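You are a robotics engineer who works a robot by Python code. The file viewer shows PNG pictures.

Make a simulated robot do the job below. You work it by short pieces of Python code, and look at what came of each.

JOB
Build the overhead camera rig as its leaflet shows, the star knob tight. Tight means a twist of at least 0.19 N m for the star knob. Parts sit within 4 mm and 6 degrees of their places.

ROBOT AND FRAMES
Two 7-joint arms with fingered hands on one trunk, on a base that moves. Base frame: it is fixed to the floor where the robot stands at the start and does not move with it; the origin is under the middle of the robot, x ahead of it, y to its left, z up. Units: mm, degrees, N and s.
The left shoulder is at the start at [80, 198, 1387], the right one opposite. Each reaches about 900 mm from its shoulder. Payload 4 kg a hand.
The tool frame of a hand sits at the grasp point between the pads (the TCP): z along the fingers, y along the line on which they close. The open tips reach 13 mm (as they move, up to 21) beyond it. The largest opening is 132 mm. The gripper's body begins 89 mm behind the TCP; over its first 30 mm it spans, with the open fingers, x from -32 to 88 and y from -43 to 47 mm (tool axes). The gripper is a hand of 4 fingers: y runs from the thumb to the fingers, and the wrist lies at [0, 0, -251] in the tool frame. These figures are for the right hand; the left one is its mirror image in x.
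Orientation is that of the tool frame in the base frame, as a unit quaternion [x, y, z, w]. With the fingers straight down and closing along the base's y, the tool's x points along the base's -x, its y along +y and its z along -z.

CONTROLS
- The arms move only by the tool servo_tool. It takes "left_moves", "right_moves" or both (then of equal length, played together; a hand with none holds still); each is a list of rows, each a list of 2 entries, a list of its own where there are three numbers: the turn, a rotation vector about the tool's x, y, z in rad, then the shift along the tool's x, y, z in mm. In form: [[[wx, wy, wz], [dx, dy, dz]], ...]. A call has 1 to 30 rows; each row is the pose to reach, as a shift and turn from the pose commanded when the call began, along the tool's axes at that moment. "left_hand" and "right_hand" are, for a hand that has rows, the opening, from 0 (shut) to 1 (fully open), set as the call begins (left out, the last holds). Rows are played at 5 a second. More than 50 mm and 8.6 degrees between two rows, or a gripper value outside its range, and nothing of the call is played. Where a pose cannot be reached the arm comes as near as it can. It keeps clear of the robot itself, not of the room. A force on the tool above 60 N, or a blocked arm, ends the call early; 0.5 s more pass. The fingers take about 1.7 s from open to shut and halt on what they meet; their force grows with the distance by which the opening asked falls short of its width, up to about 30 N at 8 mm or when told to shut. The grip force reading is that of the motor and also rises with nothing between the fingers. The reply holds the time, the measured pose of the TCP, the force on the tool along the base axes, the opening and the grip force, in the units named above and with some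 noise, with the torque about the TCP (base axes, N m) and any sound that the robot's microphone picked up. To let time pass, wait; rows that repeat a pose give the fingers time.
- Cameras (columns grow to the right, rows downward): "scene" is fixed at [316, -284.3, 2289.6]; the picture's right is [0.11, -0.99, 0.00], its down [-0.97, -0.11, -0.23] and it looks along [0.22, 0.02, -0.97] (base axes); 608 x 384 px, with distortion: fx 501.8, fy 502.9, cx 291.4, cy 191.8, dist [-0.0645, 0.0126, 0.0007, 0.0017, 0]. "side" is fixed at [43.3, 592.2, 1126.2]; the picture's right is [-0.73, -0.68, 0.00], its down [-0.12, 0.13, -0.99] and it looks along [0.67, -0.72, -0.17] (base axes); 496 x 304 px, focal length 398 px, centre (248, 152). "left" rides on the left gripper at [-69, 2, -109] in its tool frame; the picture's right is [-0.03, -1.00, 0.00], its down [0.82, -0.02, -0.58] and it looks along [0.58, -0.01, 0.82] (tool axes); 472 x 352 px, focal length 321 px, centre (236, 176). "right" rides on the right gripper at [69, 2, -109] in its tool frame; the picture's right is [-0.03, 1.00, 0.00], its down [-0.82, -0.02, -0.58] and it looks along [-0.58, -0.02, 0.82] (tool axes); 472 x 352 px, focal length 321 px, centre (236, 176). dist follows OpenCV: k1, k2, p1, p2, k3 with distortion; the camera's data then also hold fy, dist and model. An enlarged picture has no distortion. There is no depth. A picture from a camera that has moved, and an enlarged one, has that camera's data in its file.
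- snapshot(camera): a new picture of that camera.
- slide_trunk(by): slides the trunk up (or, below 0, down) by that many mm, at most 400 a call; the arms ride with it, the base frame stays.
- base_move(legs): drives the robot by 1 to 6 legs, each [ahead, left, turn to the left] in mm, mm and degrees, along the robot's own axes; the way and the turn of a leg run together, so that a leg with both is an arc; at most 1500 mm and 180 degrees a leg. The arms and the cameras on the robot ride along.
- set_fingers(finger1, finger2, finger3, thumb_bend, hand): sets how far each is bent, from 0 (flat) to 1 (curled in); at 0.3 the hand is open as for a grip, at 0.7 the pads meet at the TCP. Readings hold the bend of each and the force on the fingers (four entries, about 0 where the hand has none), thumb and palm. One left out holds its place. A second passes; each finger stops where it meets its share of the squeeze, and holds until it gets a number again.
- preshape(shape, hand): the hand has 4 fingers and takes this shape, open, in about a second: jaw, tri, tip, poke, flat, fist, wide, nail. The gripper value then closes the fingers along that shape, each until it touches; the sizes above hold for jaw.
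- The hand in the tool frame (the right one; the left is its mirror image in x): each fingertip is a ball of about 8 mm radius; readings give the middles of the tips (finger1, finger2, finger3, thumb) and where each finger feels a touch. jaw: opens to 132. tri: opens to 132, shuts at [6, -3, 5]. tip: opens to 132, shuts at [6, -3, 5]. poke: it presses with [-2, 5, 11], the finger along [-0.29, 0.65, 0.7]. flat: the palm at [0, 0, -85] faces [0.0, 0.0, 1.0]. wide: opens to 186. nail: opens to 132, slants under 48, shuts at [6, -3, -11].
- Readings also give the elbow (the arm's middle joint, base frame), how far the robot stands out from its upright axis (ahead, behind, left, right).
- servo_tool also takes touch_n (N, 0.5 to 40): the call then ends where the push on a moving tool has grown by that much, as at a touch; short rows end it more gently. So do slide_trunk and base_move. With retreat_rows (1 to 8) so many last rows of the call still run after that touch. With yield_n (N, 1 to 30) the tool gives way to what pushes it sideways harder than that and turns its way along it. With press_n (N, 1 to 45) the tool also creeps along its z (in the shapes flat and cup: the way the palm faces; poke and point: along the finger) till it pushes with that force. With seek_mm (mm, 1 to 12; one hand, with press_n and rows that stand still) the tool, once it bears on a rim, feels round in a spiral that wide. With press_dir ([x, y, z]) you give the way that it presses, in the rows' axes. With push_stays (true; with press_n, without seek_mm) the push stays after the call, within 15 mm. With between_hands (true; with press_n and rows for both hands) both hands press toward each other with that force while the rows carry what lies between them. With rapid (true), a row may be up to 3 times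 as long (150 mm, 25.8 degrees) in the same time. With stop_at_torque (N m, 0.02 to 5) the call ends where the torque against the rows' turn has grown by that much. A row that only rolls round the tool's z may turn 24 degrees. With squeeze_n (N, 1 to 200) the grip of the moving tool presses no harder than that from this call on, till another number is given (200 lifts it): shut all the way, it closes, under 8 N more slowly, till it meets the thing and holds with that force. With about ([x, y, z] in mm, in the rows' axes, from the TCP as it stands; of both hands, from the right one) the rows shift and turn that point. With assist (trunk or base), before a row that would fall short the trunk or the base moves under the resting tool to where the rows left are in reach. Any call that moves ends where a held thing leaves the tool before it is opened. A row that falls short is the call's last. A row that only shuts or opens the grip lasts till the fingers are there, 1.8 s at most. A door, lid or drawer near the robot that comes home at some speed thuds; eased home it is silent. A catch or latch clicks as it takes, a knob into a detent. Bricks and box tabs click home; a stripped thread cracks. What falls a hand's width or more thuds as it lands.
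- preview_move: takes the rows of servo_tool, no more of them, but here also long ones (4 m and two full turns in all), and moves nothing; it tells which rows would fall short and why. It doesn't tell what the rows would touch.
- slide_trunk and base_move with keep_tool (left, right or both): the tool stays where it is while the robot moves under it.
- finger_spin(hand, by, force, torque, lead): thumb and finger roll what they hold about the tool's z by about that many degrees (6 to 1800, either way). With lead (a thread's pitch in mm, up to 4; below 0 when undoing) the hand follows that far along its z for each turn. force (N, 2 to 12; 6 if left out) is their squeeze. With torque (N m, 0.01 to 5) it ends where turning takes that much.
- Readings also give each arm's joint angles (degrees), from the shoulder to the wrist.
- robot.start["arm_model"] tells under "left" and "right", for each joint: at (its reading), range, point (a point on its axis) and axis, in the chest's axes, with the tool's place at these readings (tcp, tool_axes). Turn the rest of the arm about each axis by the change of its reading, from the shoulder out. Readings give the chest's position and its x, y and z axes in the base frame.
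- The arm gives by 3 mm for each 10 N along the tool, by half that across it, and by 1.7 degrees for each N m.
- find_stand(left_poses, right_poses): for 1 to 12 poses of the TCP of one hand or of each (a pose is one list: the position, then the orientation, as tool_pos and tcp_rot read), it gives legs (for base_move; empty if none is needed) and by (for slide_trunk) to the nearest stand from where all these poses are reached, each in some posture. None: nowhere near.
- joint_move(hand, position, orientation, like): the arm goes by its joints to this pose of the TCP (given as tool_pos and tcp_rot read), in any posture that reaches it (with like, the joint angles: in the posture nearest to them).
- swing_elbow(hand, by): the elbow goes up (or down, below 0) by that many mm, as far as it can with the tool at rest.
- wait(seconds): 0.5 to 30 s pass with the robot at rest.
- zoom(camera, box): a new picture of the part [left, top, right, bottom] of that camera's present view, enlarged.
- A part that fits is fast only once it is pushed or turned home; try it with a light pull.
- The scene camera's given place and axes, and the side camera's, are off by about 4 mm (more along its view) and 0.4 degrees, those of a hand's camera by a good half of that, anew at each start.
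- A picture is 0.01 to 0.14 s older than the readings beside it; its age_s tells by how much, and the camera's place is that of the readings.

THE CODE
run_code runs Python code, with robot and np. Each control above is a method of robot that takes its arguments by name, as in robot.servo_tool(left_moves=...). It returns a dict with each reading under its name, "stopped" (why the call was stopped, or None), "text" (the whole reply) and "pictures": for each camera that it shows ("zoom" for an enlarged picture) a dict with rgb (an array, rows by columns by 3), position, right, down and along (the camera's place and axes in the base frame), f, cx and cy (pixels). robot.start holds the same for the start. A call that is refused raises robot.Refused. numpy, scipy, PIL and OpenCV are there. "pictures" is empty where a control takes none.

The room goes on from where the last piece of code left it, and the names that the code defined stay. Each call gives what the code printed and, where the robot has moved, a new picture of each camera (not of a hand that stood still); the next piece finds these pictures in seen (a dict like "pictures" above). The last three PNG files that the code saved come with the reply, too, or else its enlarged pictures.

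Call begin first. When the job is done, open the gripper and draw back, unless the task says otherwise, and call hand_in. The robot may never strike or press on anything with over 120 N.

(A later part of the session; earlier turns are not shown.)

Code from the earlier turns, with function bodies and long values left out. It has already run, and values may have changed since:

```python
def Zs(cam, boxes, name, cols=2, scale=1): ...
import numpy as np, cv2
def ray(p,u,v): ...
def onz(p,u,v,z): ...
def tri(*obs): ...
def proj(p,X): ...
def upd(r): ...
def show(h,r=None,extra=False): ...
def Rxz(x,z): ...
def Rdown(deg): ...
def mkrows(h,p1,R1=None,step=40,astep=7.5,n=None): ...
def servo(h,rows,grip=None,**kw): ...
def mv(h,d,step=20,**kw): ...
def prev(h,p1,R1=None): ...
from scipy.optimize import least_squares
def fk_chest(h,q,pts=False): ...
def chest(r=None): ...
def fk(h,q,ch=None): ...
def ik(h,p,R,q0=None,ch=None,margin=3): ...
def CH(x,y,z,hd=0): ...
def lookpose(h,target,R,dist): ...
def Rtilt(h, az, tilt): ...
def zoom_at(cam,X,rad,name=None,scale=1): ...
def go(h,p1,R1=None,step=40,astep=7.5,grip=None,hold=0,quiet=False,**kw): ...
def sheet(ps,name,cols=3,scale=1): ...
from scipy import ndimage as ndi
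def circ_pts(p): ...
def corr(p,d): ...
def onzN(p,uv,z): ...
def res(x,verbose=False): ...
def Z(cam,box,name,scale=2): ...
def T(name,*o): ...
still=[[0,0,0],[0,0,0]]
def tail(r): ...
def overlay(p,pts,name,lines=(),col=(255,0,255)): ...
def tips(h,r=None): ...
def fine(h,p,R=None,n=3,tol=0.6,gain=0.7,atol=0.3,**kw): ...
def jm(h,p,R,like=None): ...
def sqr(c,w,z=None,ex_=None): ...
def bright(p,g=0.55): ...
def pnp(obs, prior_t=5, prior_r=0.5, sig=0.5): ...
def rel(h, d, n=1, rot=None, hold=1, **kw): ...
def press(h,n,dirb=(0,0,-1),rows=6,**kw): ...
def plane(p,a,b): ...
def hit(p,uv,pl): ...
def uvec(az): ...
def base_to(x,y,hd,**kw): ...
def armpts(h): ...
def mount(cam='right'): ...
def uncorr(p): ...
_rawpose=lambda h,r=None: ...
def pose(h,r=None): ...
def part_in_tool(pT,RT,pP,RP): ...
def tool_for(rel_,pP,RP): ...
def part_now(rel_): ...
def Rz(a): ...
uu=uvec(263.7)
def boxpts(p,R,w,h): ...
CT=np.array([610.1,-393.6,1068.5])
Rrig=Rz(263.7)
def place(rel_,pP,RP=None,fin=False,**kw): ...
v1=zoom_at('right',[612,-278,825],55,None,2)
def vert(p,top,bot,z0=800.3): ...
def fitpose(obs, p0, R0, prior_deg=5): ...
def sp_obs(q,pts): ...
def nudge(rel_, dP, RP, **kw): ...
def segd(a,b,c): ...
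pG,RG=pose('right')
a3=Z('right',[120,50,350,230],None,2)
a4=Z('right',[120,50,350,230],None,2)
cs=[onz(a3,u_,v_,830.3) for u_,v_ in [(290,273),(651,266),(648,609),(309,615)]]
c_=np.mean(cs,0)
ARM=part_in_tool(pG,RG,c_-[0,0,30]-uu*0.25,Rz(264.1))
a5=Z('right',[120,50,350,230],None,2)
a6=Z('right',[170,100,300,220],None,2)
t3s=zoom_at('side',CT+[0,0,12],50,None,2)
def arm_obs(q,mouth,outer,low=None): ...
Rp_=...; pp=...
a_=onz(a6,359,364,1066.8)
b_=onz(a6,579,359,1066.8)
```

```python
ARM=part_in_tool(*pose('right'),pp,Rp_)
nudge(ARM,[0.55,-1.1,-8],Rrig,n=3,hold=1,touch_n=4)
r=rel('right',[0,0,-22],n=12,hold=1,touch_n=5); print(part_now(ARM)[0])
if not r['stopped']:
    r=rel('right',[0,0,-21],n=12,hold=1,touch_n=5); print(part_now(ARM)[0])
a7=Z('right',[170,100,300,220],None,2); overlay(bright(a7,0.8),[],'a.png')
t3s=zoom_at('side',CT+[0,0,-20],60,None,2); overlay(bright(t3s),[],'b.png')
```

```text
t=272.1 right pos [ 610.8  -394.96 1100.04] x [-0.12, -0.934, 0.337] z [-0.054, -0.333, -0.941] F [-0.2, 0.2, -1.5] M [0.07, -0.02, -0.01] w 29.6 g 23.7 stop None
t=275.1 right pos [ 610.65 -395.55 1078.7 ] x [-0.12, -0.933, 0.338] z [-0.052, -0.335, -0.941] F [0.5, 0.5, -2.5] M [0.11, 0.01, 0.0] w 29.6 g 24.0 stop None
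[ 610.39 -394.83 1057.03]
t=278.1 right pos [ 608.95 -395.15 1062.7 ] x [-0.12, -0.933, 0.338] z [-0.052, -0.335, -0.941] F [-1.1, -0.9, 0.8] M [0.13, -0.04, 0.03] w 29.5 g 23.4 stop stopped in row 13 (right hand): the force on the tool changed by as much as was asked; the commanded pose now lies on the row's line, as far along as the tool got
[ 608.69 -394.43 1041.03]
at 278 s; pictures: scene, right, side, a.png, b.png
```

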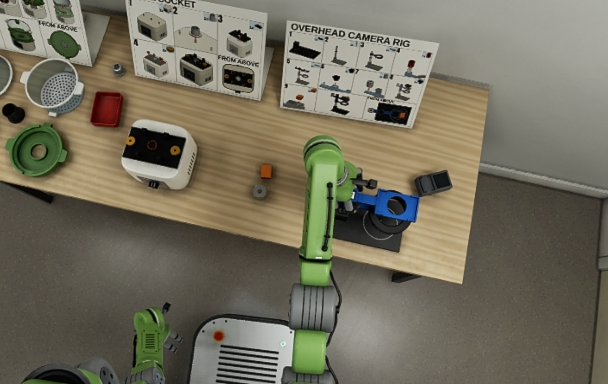

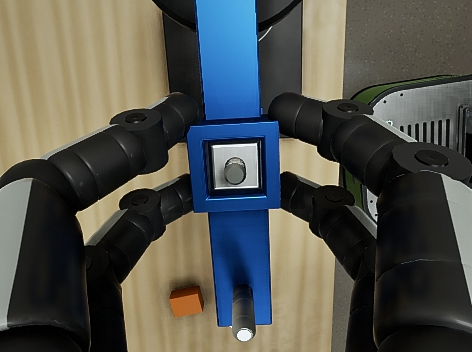

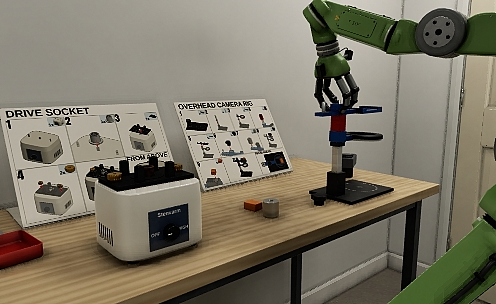

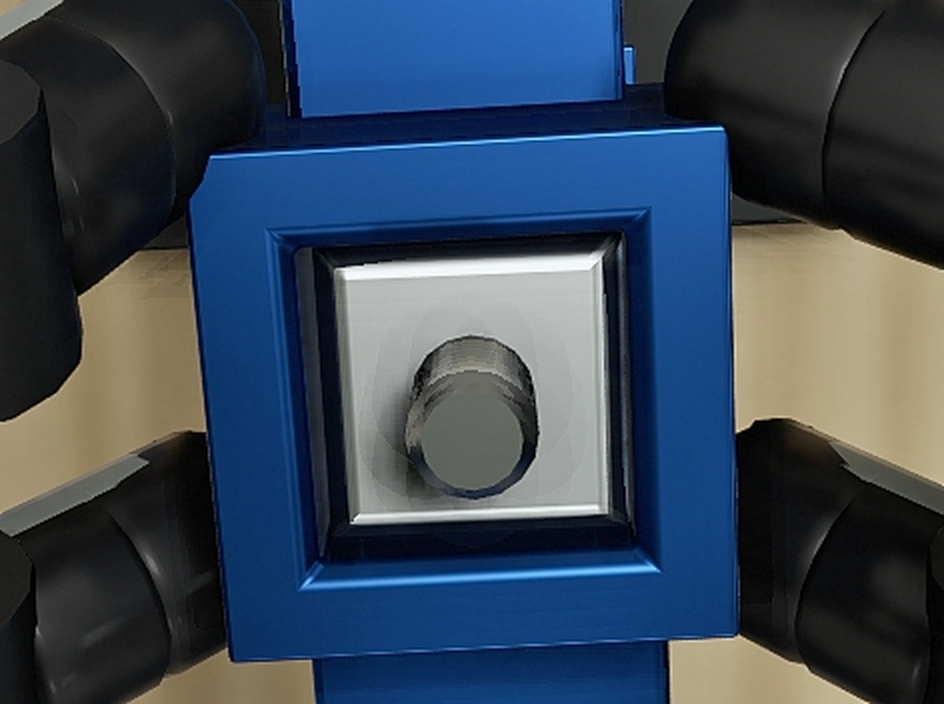

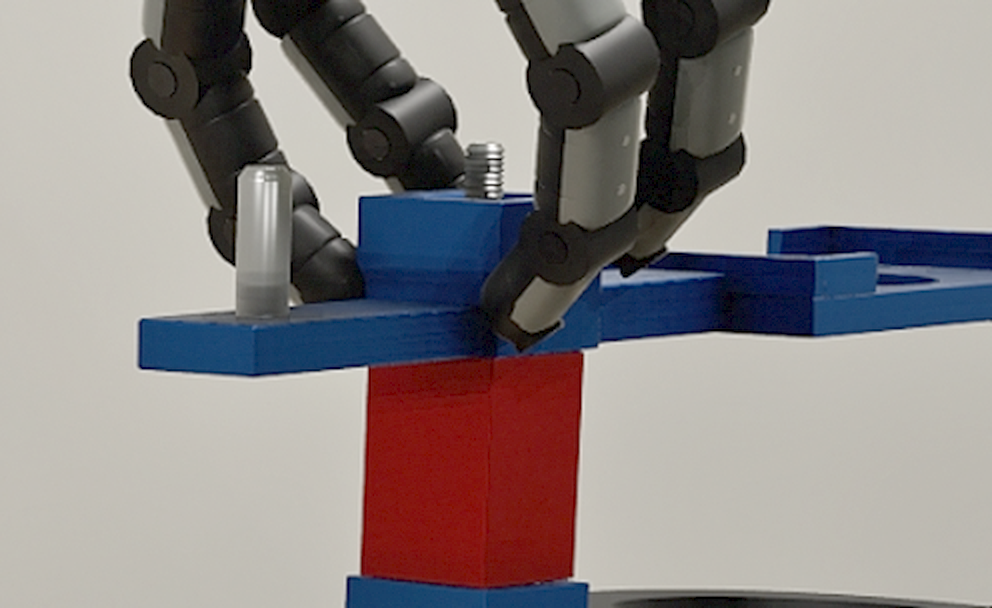

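```python
servo('right',[still]*2,0.45,squeeze_n=200); show('right')
rel('right',[0,0,55],n=5,hold=2)
a8=zoom_at('right',CT+[0,0,5],22,'a.png',2); a8f=Z('right',[0,0,472,352],None,2)
go('right',[600,-260,1120],Rdown(200))
go('right',[575,-250,1020],Rdown(180),hold=2)
for sh in ['tri','tip']:
    r=upd(robot.preshape(shape=sh,hand='right'))
    for g in [0.45,0.3,0.15]:
        r=servo('right',[still],g); print(sh,g,r['right_width'],r['right_fingertips'])
r=servo('right',[still],0.3)
```

```text
t=279.7 right pos [ 610.45 -396.36 1060.28] x [-0.119, -0.932, 0.342] z [-0.054, -0.338, -0.939] F [0.2, 0.3, 0.6] M [-0.01, -0.02, -0.04] w 59.2 g 0.0 stop None
t=281.2 right pos [ 608.75 -395.36 1116.48] x [-0.119, -0.932, 0.342] z [-0.054, -0.338, -0.939] F [0.9, -0.3, -0.4] M [0.0, 0.01, 0.02] w 59.2 g 0.1 stop None
t=283.5 right pos [ 600.5  -260.77 1121.1 ] x [-0.941, -0.339, -0.002] z [0.002, -0.002, -1.0] F [0.0, 0.2, 0.3] M [-0.03, -0.01, -0.01] w 59.2 g 0.0 stop None
t=284.6 right pos [ 574.85 -248.69 1018.77] x [-1.0, -0.01, -0.0] z [-0.0, 0.006, -1.0] F [0.7, 1.0, 0.7] M [-0.02, 0.02, 0.0] w 59.2 g 0.1 stop None
tri 0.45 58.3 [[18.3, 37.1, 4.3], [-18.0, 36.4, 4.8], [-17.6, -37.5, 4.8], [18.9, -37.4, 4.2]]
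tri 0.3 38.5 [[17.2, 26.8, 5.3], [-17.9, 27.1, 5.7], [-18.2, -27.4, 5.4], [19.1, -26.2, 5.4]]
tri 0.15 20.0 [[18.3, 18.5, 4.9], [-17.7, 18.9, 5.5], [-18.6, -18.6, 5.1], [18.1, -17.4, 6.0]]
tip 0.45 58.5 [[17.9, 36.8, 6.4], [-17.4, 36.8, 5.8], [-18.0, -37.2, 4.8], [18.6, -37.6, 6.0]]
tip 0.3 38.5 [[17.5, 27.2, 5.0], [-18.1, 27.0, 5.3], [-17.9, -27.0, 5.4], [19.2, -27.4, 5.8]]
tip 0.15 17.9 [[18.1, 17.2, 4.0], [-18.1, 15.2, 5.0], [-17.6, -16.5, 4.9], [19.0, -17.0, 4.8]]
at 296 s; pictures: scene, right, side, a.png
```

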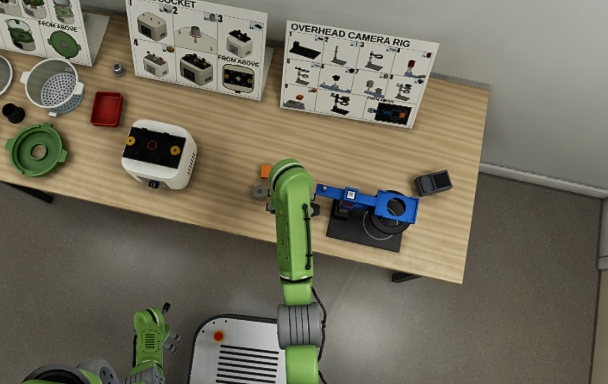

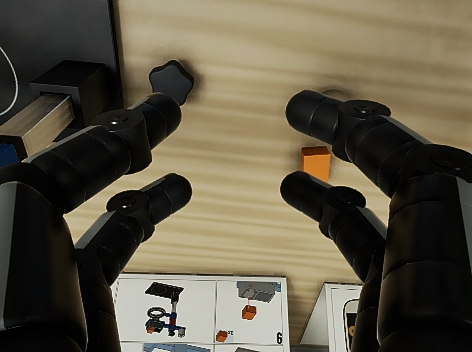

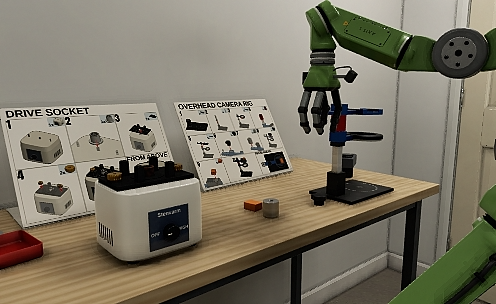

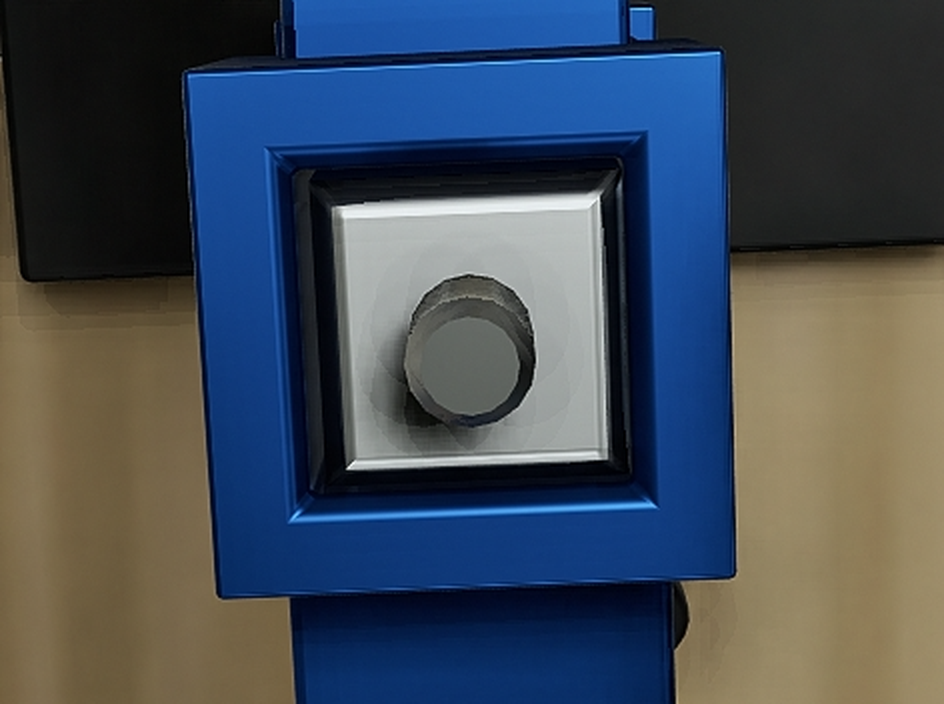

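```python
go('right',[570,-170,1000],Rdown(180),step=25)
upd(robot.preshape(shape='jaw',hand='right'))
t3s=zoom_at('side',CT+[0,0,-20],60,None,2); overlay(bright(t3s),[CT+[0,0,12.4]],'b.png')
L5=[onz(v1,u_,v_,826) for u_,v_ in [(129,308),(266,241),(401,350),(335,471),(168,445)]]
KN=np.mean(L5,0); print(KN,[ (np.linalg.norm(x-KN).round(1),np.degrees(np.arctan2(*(x-KN)[1::-1])).round(0)) for x in L5])
Rk=Rtilt('right',264,35); p=np.array([615,-215,900.]); print(*ik('right',p,Rk)); prev('right',p,Rk)
```

```text
t=297.1 right pos [ 571.42 -169.54 1000.08] x [-1.0, 0.01, -0.0] z [-0.0, -0.002, -1.0] F [0.3, 0.1, 1.1] M [0.0, 0.01, 0.0] w 40.0 g 0.0 stop None
[ 611.88 -310.04  826.  ] [(np.float64(21.2), np.float64(-119.0)), (np.float64(21.4), np.float64(169.0)), (np.float64(22.4), np.float64(96.0)), (np.float64(21.6), np.float64(25.0)), (np.float64(22.1), np.float64(-50.0))]
[-26.63  42.79  20.4   13.94 110.36 119.43  -6.48] 0.007406480977400675
every row is in reach
right fingertips at the last pose, as now bent (base frame): [[543.0, -226.0, 905.0], [546.0, -196.0, 884.0], [691.0, -211.0, 884.0], [689.0, -242.0, 906.0]]
at 298 s; pictures: scene, right, side, b.png
```

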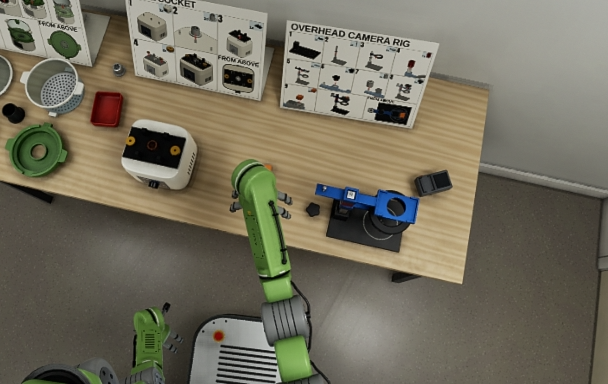

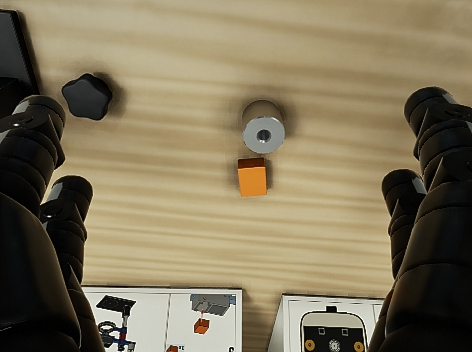

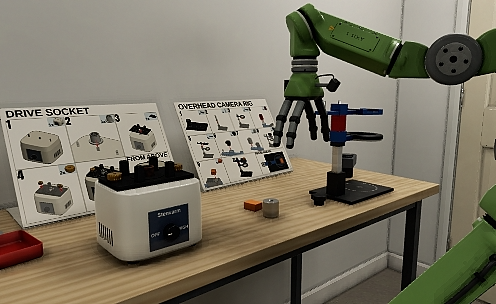

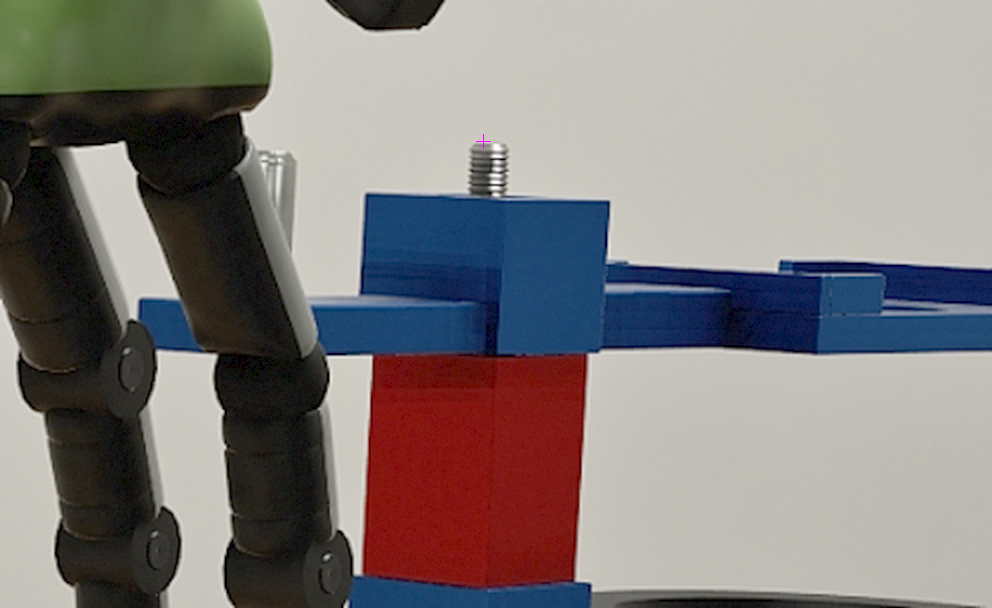

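```python
Rk=Rtilt('right',259,35); Tk=np.array([KN[0],KN[1],820.])-Rk.apply([-18,0,4.5]); print(Tk,*ik('right',Tk,Rk))
print('camera at grip',Tk+Rk.apply([88,0,-115]),'wrist',Tk+Rk.apply([0,0,-251]))
servo('right',[still],0.46)
go('right',[605,-190,930],Rk,astep=6,hold=1)
go('right',[608,-240,862],Rk,step=20,hold=2); show('right',extra=True)
s_=zoom_at('side',[612,-280,940],160,'b.png',2)
```

```text
[ 609.56 -321.98  834.01] [-15.85  37.96  16.    16.93 114.94 107.55  -1.94] 0.008539028280823379
camera at grip [ 608.39 -327.99  978.69] wrist [ 637.03 -180.65 1039.62]
t=304.0 right pos [ 605.92 -189.35  930.  ] x [-0.157, -0.805, 0.572] z [-0.105, -0.562, -0.82] F [0.1, 0.2, 0.4] M [-0.02, 0.02, -0.02] w 60.9 g 0.1 stop None
t=305.4 right pos [ 608.39 -240.88  861.43] x [-0.157, -0.802, 0.576] z [-0.11, -0.565, -0.818] F [0.4, -0.3, -0.6] M [0.02, 0.0, 0.03] w 60.9 g 0.0 stop None
t=305.4 right pos [ 608.39 -240.88  861.43] x [-0.157, -0.802, 0.576] z [-0.11, -0.565, -0.818] F [0.4, -0.3, -0.6] M [0.02, 0.0, 0.03] w 60.9 g 0.0 stop None
  joints [-24.0, 46.4, 8.4, 19.0, 112.8, 116.5, -1.1] elbow [377.8, -212.7, 1187.9] tips [[18.8, 38.6, 5.3], [-17.8, 38.5, 4.3], [-17.4, -37.6, 4.9], [18.2, -39.9, 5.1]] ff [0.0, 0.1, 0.0, 0.1, 0.1, 0.0] base [41.2, -126.4, -0.1] chest [44.3, -128.7, 1371.6]
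at 305 s; pictures: scene, right, side, b.png
```

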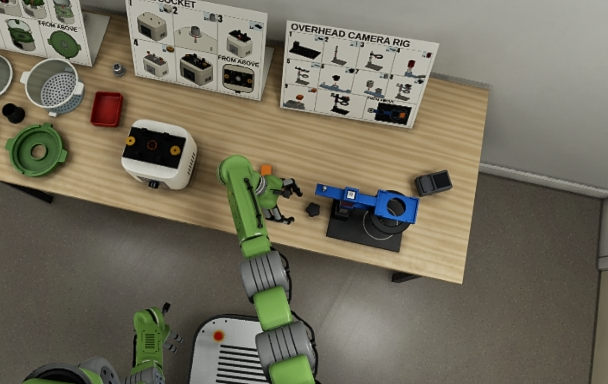

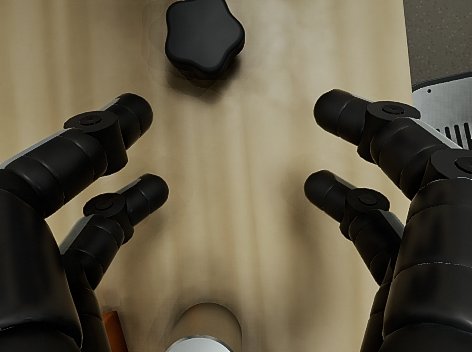

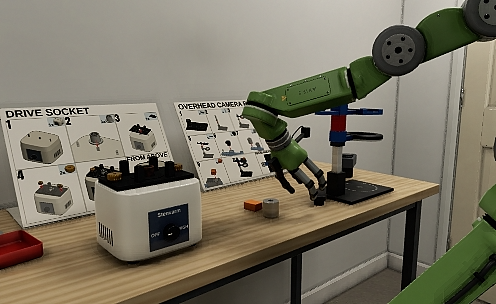

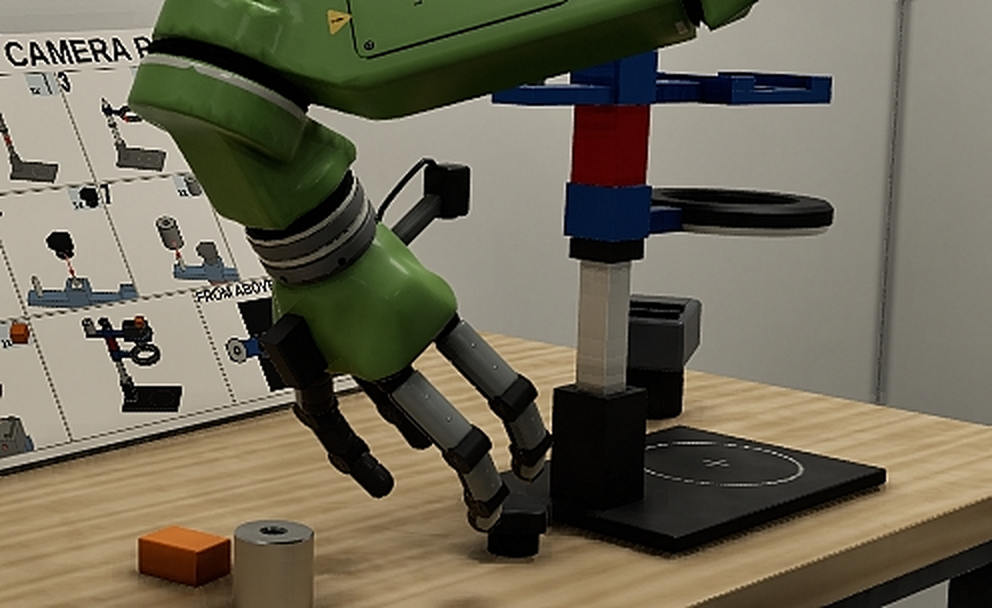

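```python
go('right',Tk+[0,0,20],Rk,step=10,hold=2,touch_n=4)
k3=zoom_at('right',KN,32,'a.png',2)
go('right',Tk,Rk,step=5,hold=2,touch_n=4)
k4=Z('right',[120,80,350,260],None,2); overlay(bright(k4,0.7),list(tips('right'))+[KN],'b.png')
s_=zoom_at('side',[612,-310,830],50,None,2); overlay(bright(s_,0.7),[],'c.png')
```

```text
t=309.2 right pos [ 609.05 -322.42  854.62] x [-0.156, -0.803, 0.575] z [-0.11, -0.565, -0.818] F [0.7, -0.2, 0.2] M [-0.01, -0.03, 0.04] w 60.9 g 0.0 stop None
t=310.8 right pos [ 609.05 -321.92  834.62] x [-0.156, -0.803, 0.575] z [-0.11, -0.565, -0.818] F [-0.7, -0.5, -0.1] M [0.03, -0.03, -0.01] w 60.9 g 0.0 stop None
at 311 s; pictures: scene, right, side, a.png, b.png, c.png
```

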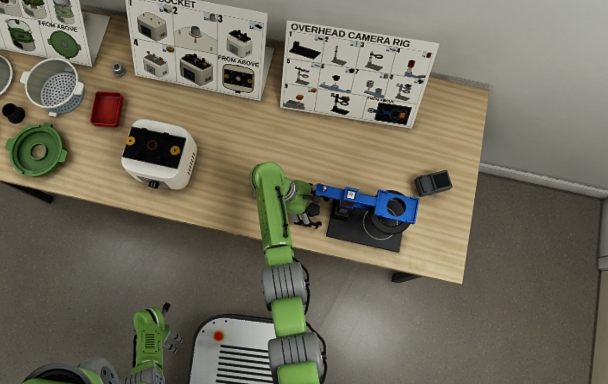

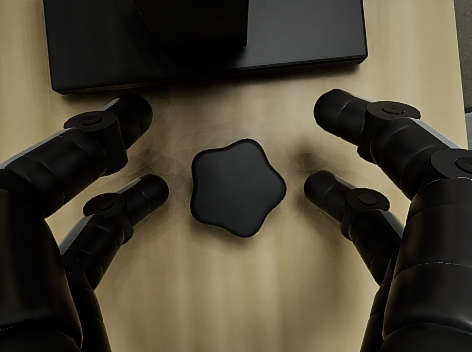

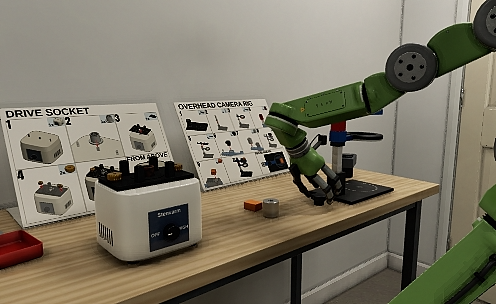

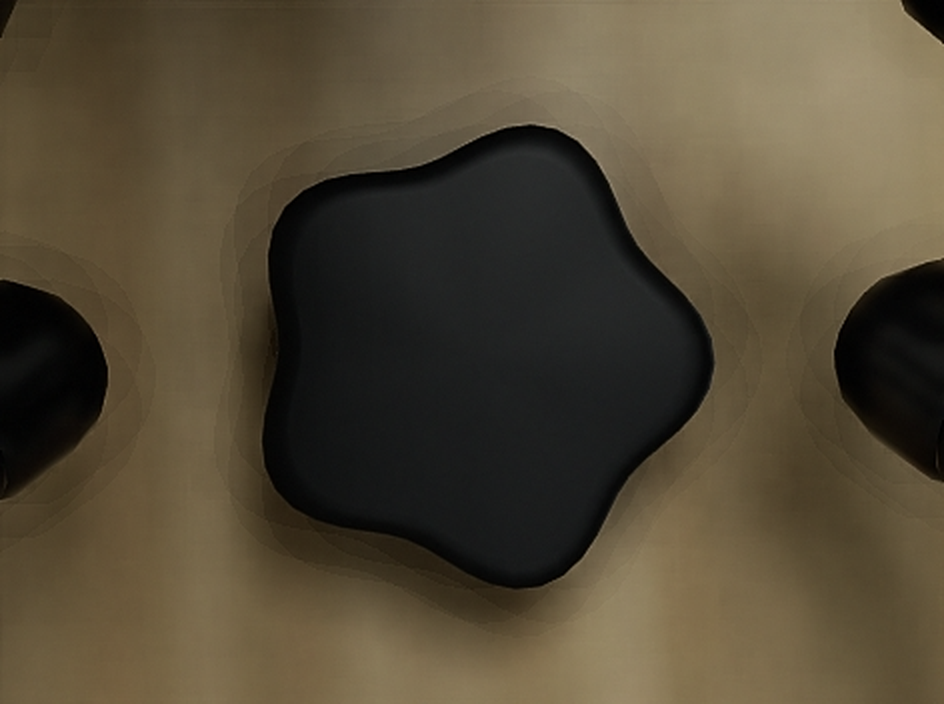

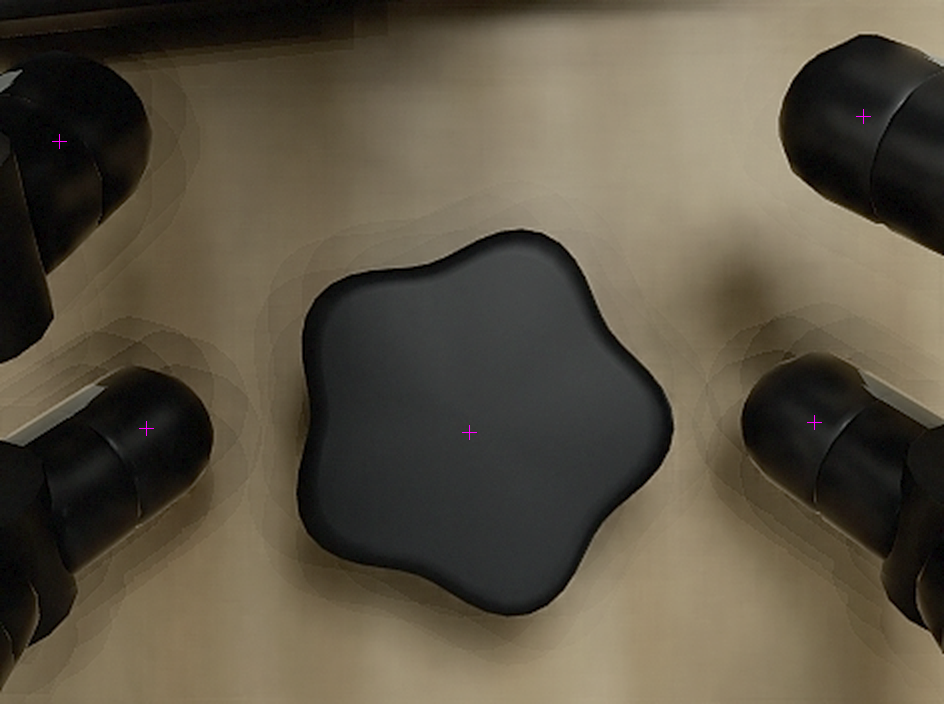

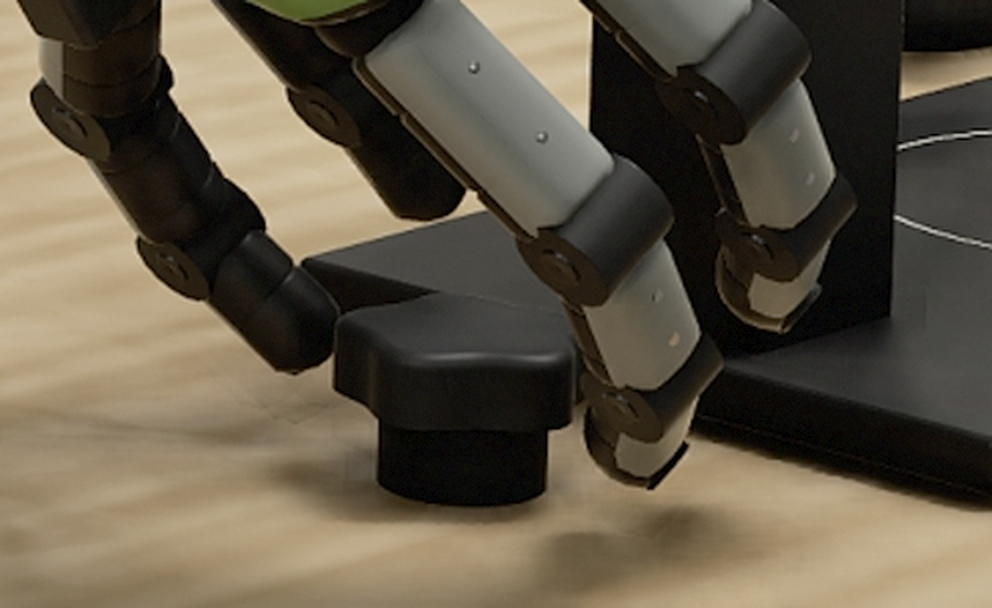

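```python
rel('right',[-1.0,-0.3,-1.0],n=1,hold=1)
r=servo('right',[still]*14,0.0,squeeze_n=12); show('right',extra=True)
zk=pose('right')[0][2]
rel('right',[0,0,12],n=4,hold=2); show('right',extra=True)
s_=zoom_at('side',[612,-310,830],50,None,2); overlay(bright(s_,0.7),[],'c.png')
```

```text
t=311.4 right pos [ 607.35 -320.72  832.52] x [-0.156, -0.803, 0.575] z [-0.11, -0.565, -0.818] F [0.4, 0.4, 0.3] M [0.0, 0.05, -0.01] w 60.9 g 0.1 stop None
t=319.2 right pos [ 607.35 -320.72  832.42] x [-0.156, -0.803, 0.575] z [-0.11, -0.565, -0.818] F [0.2, 0.8, -0.7] M [-0.01, -0.02, 0.02] w 11.6 g 11.8 stop None
  joints [-16.1, 35.7, 14.6, 24.0, 112.8, 111.8, -5.5] elbow [362.0, -257.0, 1157.8] tips [[17.9, 6.2, 4.3], [-17.8, 25.0, 4.9], [-17.1, -24.9, 4.4], [19.4, -5.3, 4.1]] ff [0.0, 10.3, 10.3, 0.0, 0.0, 0.0] base [41.2, -126.4, -0.1] chest [44.0, -129.0, 1371.6]
t=321.2 right pos [ 609.24 -322.41  844.13] x [-0.158, -0.802, 0.575] z [-0.108, -0.565, -0.818] F [-0.4, -0.3, 0.4] M [0.0, 0.0, -0.01] w 11.6 g 11.9 stop None
t=321.2 right pos [ 609.24 -322.41  844.13] x [-0.158, -0.802, 0.575] z [-0.108, -0.565, -0.818] F [-0.4, -0.3, 0.4] M [0.0, 0.0, -0.01] w 11.6 g 11.9 stop None
  joints [-16.1, 32.8, 19.0, 25.1, 111.0, 114.9, -8.6] elbow [355.5, -260.7, 1154.4] tips [[17.9, 6.2, 4.3], [-17.8, 25.0, 4.9], [-17.1, -24.9, 4.4], [19.4, -5.3, 4.1]] ff [0.0, 10.1, 10.2, 0.0, 0.0, 0.0] base [41.2, -126.4, -0.1] chest [43.9, -129.1, 1371.6]
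at 323 s; pictures: scene, right, side, c.png
```

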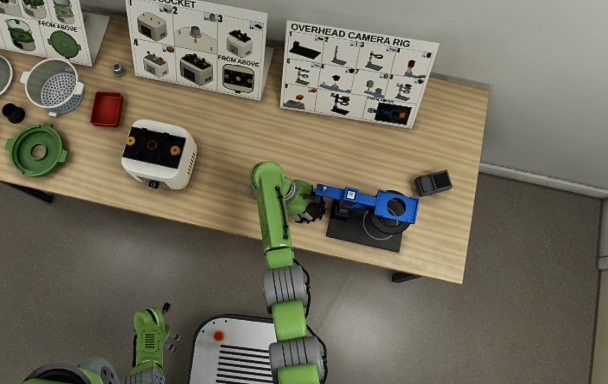

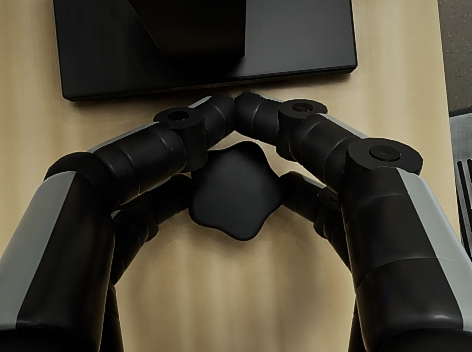

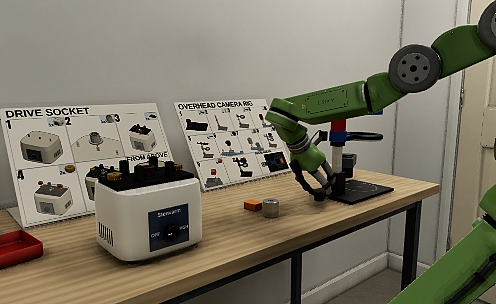

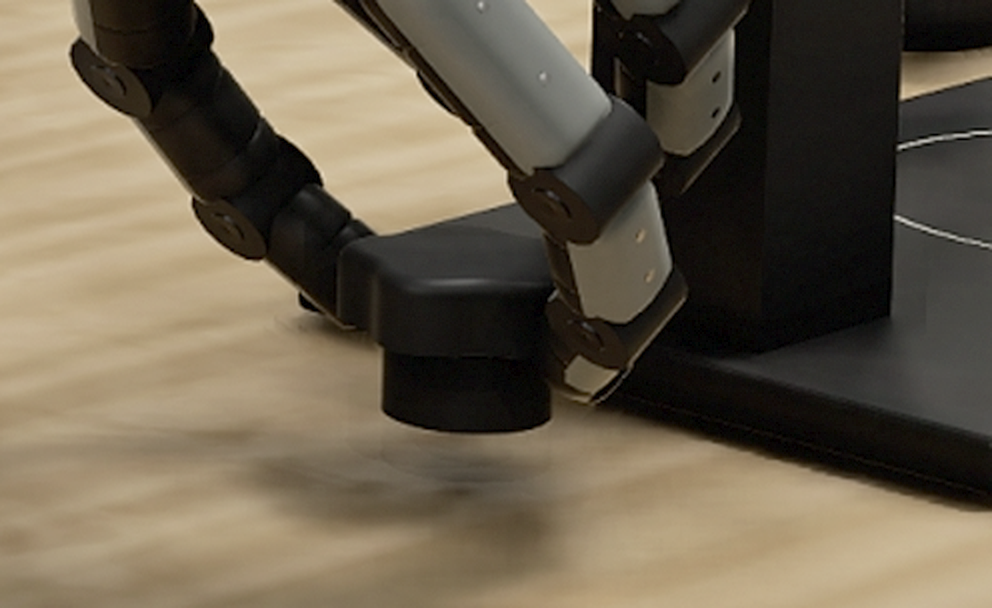

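```python
rel('right',[-26,92,0],n=8,hold=1)
r=rel('right',[0,0,-15],n=10,hold=1,touch_n=2.5)
servo('right',[still]*2,0.46,squeeze_n=200); show('right')
rel('right',[0,10,45],n=5,hold=2)
k5=zoom_at('right',[586,-218,826],32,'a.png',2)
```

```text
t=326.9 right pos [ 581.9  -228.82  844.77] x [-0.155, -0.808, 0.568] z [-0.109, -0.558, -0.823] F [-0.8, 1.0, -0.2] M [0.01, 0.01, 0.0] w 11.6 g 12.5 stop None
t=330.4 right pos [ 582.1  -229.12  832.27] x [-0.155, -0.808, 0.568] z [-0.109, -0.558, -0.823] F [-0.2, 0.3, 0.2] M [0.04, -0.02, -0.01] w 11.6 g 11.6 stop stopped in row 11 (right hand): the force on the tool changed by as much as was asked; the commanded pose now lies on the row's line, as far along as the tool got
t=332.2 right pos [ 582.1  -229.22  832.17] x [-0.155, -0.808, 0.568] z [-0.109, -0.558, -0.823] F [0.4, 0.0, 0.1] M [0.03, -0.02, -0.01] w 60.4 g 0.0 stop None
t=333.9 right pos [ 582.3  -218.32  876.27] x [-0.155, -0.808, 0.568] z [-0.109, -0.558, -0.823] F [0.1, -0.3, 0.0] M [-0.02, 0.01, 0.04] w 60.4 g 0.1 stop None
at 334 s; pictures: scene, right, side, a.png
```

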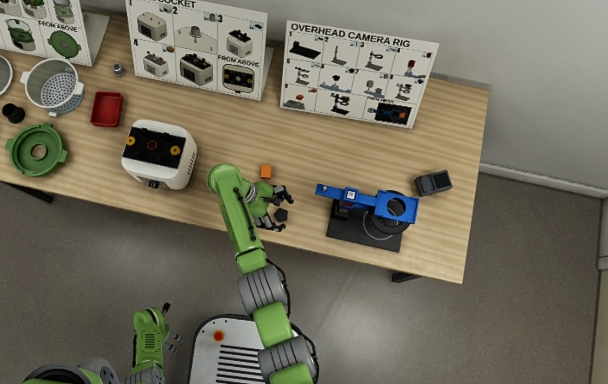

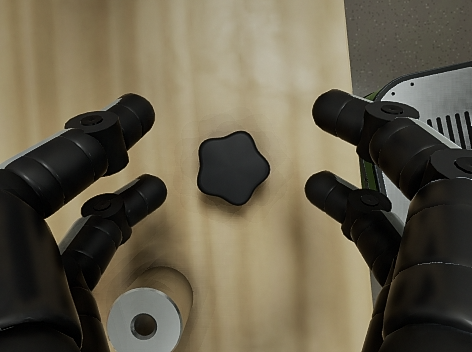

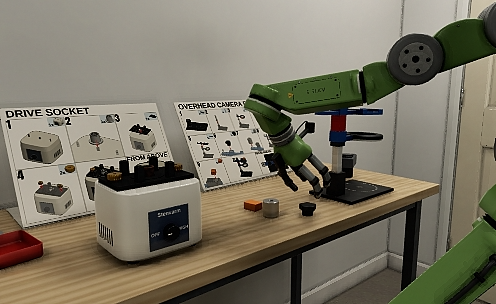

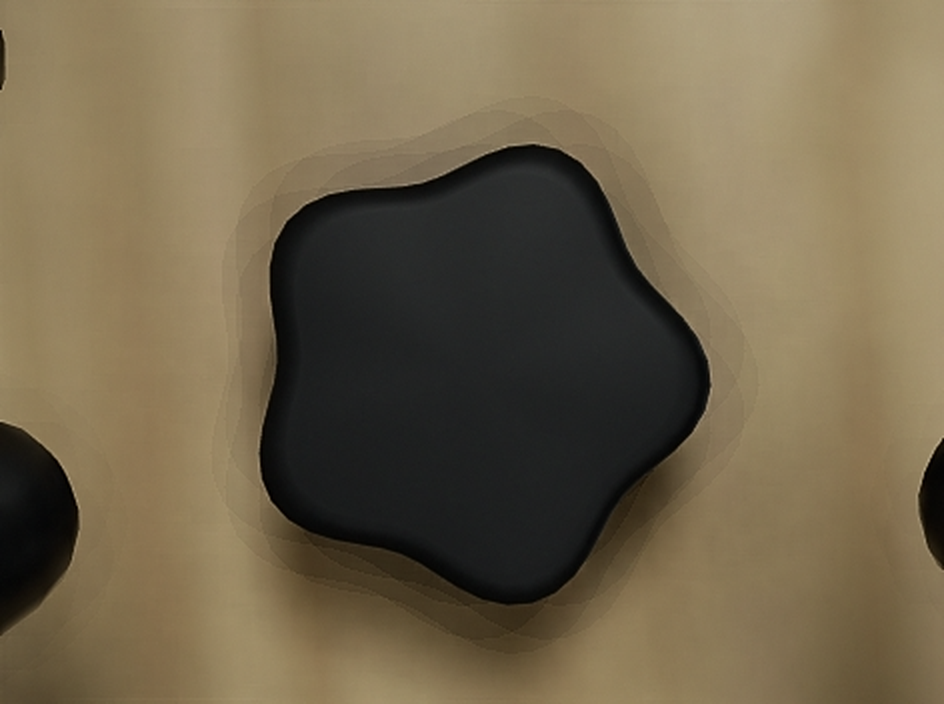

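```python
im=k5['rgb'].astype(float); m=(im[...,0]-im[...,2]<9)&(im.max(2)<70)
lab,n=ndi.label(m); mk=ndi.binary_fill_holes(lab==lab[360,470]); 
cn=max(cv2.findContours(mk.astype(np.uint8),cv2.RETR_EXTERNAL,cv2.CHAIN_APPROX_NONE)[0],key=len)[:,0,:]+.5
P=onzN(k5,cn,824)[:,:2]
def f(x):
    d=P-x[:2]; th=np.arctan2(d[:,1],d[:,0]); return np.linalg.norm(d,axis=1)-(x[2]+x[3]*np.cos(5*(th-x[4])))
s=least_squares(f,[*P.mean(0),19,2,np.radians(165)]); print(s.x[:4],np.degrees(s.x[4]),np.std(s.fun))
KN=np.array([s.x[0],s.x[1],826.]); KR0,KA,KPH=s.x[2],s.x[3],np.degrees(s.x[4])
def star(c,ph,z,R=None):
    th=np.radians(np.arange(0,361,4)); r=KR0+KA*np.cos(5*(th-np.radians(ph)))
    return np.stack([c[0]+r*np.cos(th),c[1]+r*np.sin(th),np.full_like(th,z)],1)
az=KPH+18  # a lobe along the closing line
Rn=Rdown(az); Tn=np.array([KN[0],KN[1],824.]); print(az,*ik('right',Tn,Rn))
go('right',[KN[0],KN[1]+25,890],Rtilt('right',230,15),astep=6)
go('right',Tn+[0,0,45],Rn,astep=6,hold=2,grip=0.42); show('right',extra=True); P_=armpts('right'); print(P_[3:])
k6=zoom_at('right',KN,45,None,2); overlay(bright(k6,0.7),[KN],'a.png',[star(KN,KPH,824.5)])
```

```text
[ 585.5  -217.12   19.82    1.96] 164.7921291313994 0.049674231993306554
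182.7921291313994 [-13.23  14.24  22.65  55.87 142.79 113.46  63.01] 0.0029698912529443405
t=335.6 right pos [ 584.6  -192.64  889.67] x [-0.62, -0.742, 0.256] z [-0.164, -0.197, -0.967] F [0.4, 0.2, -0.6] M [0.03, 0.01, 0.0] w 60.4 g 0.0 stop None
t=337.9 right pos [ 585.15 -218.22  868.88] x [-0.999, -0.044, 0.0] z [0.0, -0.002, -1.0] F [-0.3, -0.8, 0.7] M [-0.02, 0.01, -0.01] w 54.6 g 0.1 stop None
t=337.9 right pos [ 585.15 -218.22  868.88] x [-0.999, -0.044, 0.0] z [0.0, -0.002, -1.0] F [-0.3, -0.8, 0.7] M [-0.02, 0.01, -0.01] w 54.6 g 0.1 stop None
  joints [-13.4, 13.3, 24.6, 63.2, 135.4, 126.2, 56.2] elbow [290.0, -286.8, 1097.3] tips [[18.2, 34.9, 6.3], [-18.2, 36.5, 4.2], [-18.1, -35.6, 5.2], [19.2, -34.9, 4.8]] ff [0.0, 0.1, 0.0, 0.0, 0.0, 0.0] base [41.2, -126.3, -0.1] chest [43.6, -128.5, 1372.5]
[[ 286. -286. 1099.]
 [ 386. -263. 1083.]
 [ 584. -216. 1123.]
 [ 584. -216. 1053.]]
at 338 s; pictures: scene, right, side, a.png
```

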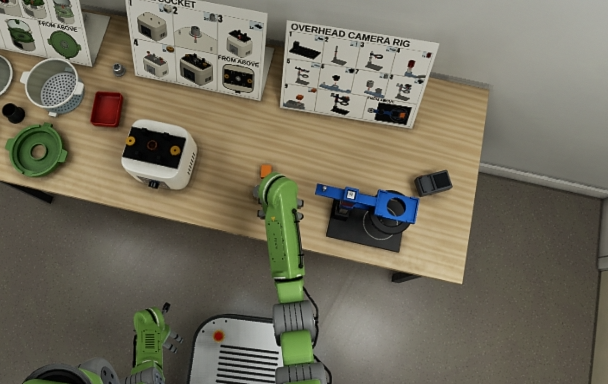

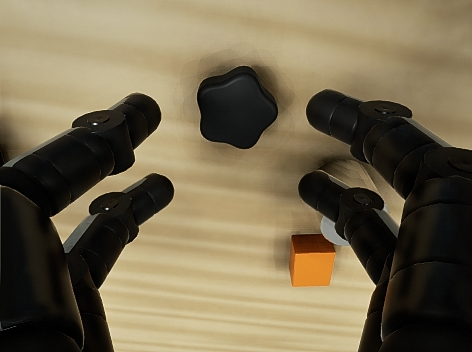

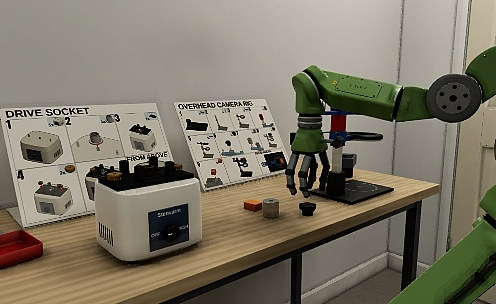

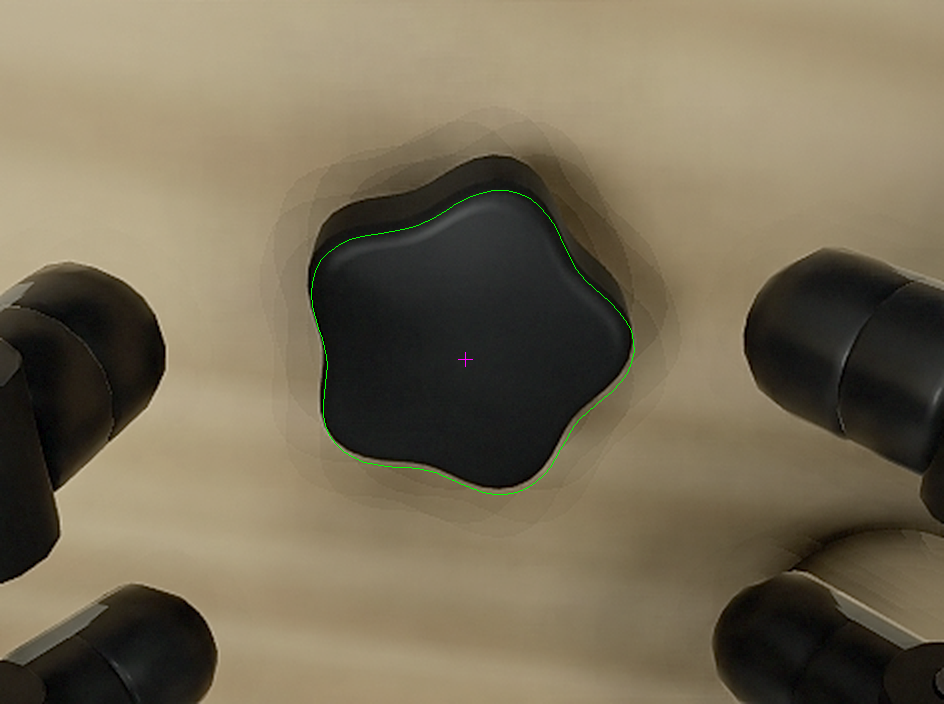

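```python
go('right',Tn+[-0.7,0,0],Rn,step=6,hold=2,touch_n=4)
k7=Z('right',[120,50,350,230],None,2); a_=overlay(bright(k7,0.7),list(tips('right'))+[KN],None,[star(KN,KPH,824.5)])
r=servo('right',[still]*10,0.0,squeeze_n=12); show('right',extra=True)
k8=Z('right',[120,50,350,230],None,2); b_=overlay(bright(k8,0.7),list(tips('right'))+[KN],'a.png',[star(KN,KPH,824.5)])
s_=zoom_at('side',KN,45,None,2); overlay(bright(s_,0.7),[],'c.png')
```

```text
t=340.2 right pos [ 585.82 -216.27  823.54] x [-0.999, -0.052, 0.002] z [-0.002, -0.002, -1.0] F [0.0, 0.5, 0.6] M [-0.02, 0.0, 0.02] w 54.6 g 0.1 stop None
t=343.4 right pos [ 585.72 -216.27  823.44] x [-0.999, -0.052, 0.002] z [-0.002, -0.002, -1.0] F [0.0, 0.1, 0.1] M [-0.05, -0.02, 0.0] w 17.2 g 8.5 stop None
  joints [-13.6, 16.1, 18.0, 59.9, 141.6, 115.3, 62.1] elbow [288.7, -287.7, 1092.5] tips [[17.3, 17.4, 4.9], [-18.1, 18.3, 4.6], [-18.3, -15.8, 5.1], [18.6, -14.5, 4.7]] ff [7.8, 5.8, 7.3, 0.1, 5.7, 0.0] base [41.2, -126.3, -0.1] chest [43.8, -128.4, 1372.5]
at 343 s; pictures: scene, right, side, a.png, c.png
```

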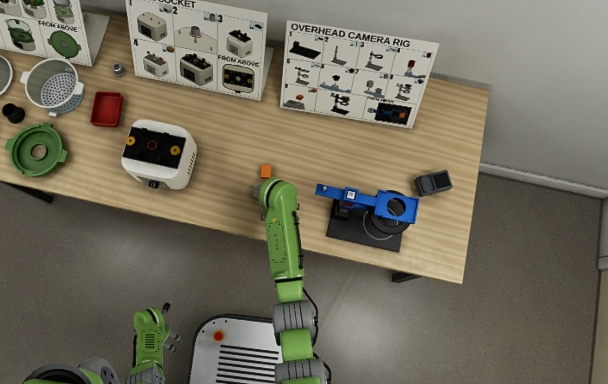

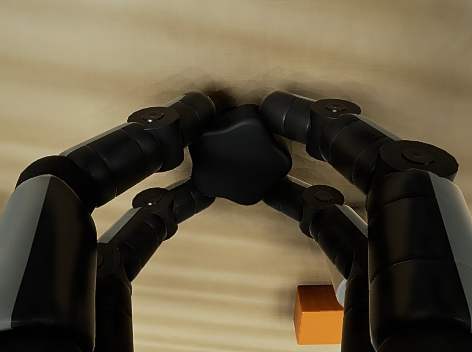

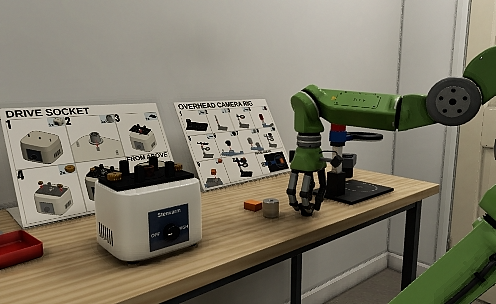

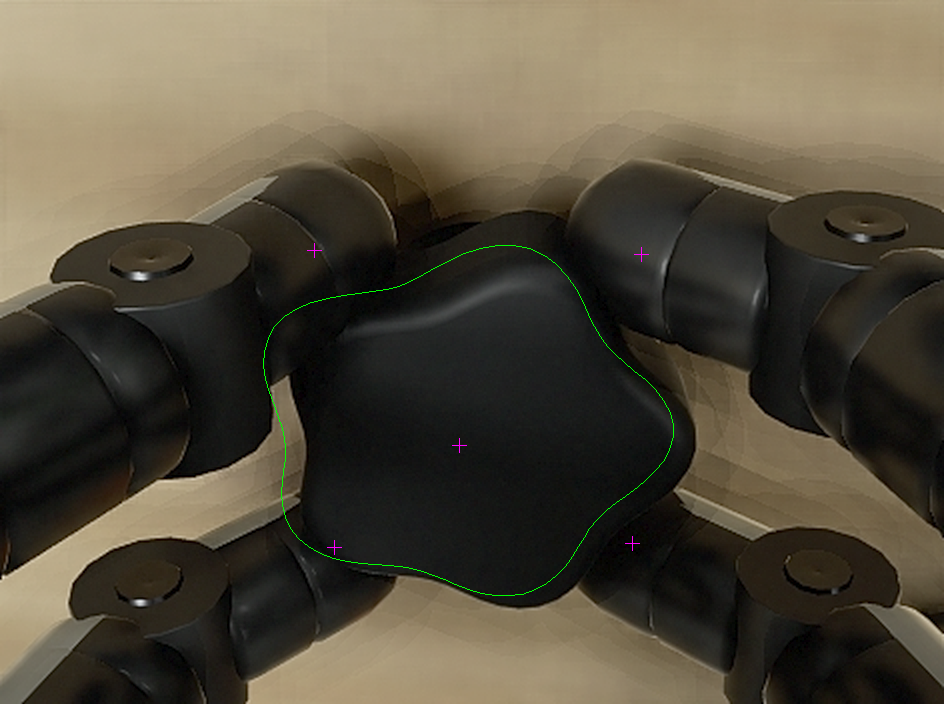

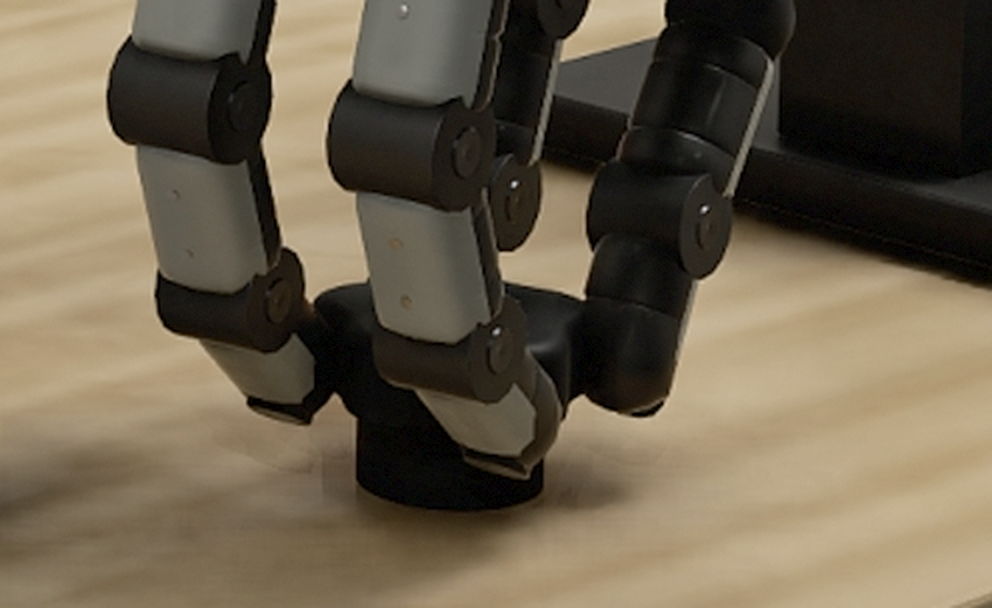

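```python
r=servo('right',[still]*6,0.0,squeeze_n=14); show('right',extra=True)
pG,RG=pose('right')
k8=Z('right',[120,50,350,230],None,2)
rel('right',[0,0,20],n=4,hold=2); show('right',extra=True)
k9=Z('right',[120,50,350,230],None,2)
c_=KN+[1.2,2.2,0]
a_=overlay(bright(k8,0.5),[c_],'a.png',[star(c_,KPH,824.5),star(c_,KPH,812.5)])
overlay(bright(k9,0.5),[],'b.png')
```

```text
t=344.7 right pos [ 585.72 -216.27  823.44] x [-0.999, -0.052, 0.002] z [-0.002, -0.002, -1.0] F [-0.7, -0.8, -0.2] M [0.02, -0.01, -0.02] w 17.2 g 10.4 stop None
  joints [-13.6, 16.1, 18.0, 59.9, 141.6, 115.3, 62.1] elbow [288.7, -287.7, 1092.5] tips [[17.3, 17.4, 4.9], [-18.1, 18.3, 4.6], [-18.3, -15.8, 5.1], [18.6, -14.5, 4.7]] ff [8.9, 7.5, 9.0, 0.0, 8.1, 0.0] base [41.2, -126.4, -0.1] chest [43.8, -128.4, 1372.5]
t=346.0 right pos [ 586.02 -217.07  843.74] x [-0.999, -0.052, 0.002] z [-0.002, -0.002, -1.0] F [0.8, 0.1, -0.1] M [0.01, 0.01, -0.01] w 17.2 g 10.3 stop None
t=346.0 right pos [ 586.02 -217.07  843.74] x [-0.999, -0.052, 0.002] z [-0.002, -0.002, -1.0] F [0.8, 0.1, -0.1] M [0.01, 0.01, -0.01] w 17.2 g 10.3 stop None
  joints [-13.6, 14.9, 20.8, 61.5, 138.9, 120.1, 59.4] elbow [286.6, -287.9, 1096.1] tips [[17.3, 17.4, 4.9], [-17.7, 17.8, 3.6], [-18.3, -15.8, 5.1], [18.6, -14.5, 4.7]] ff [9.1, 7.6, 9.1, 0.1, 8.3, 0.1] base [41.2, -126.3, -0.1] chest [43.7, -128.4, 1372.5]
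at 346 s; pictures: scene, right, side, a.png, b.png
```

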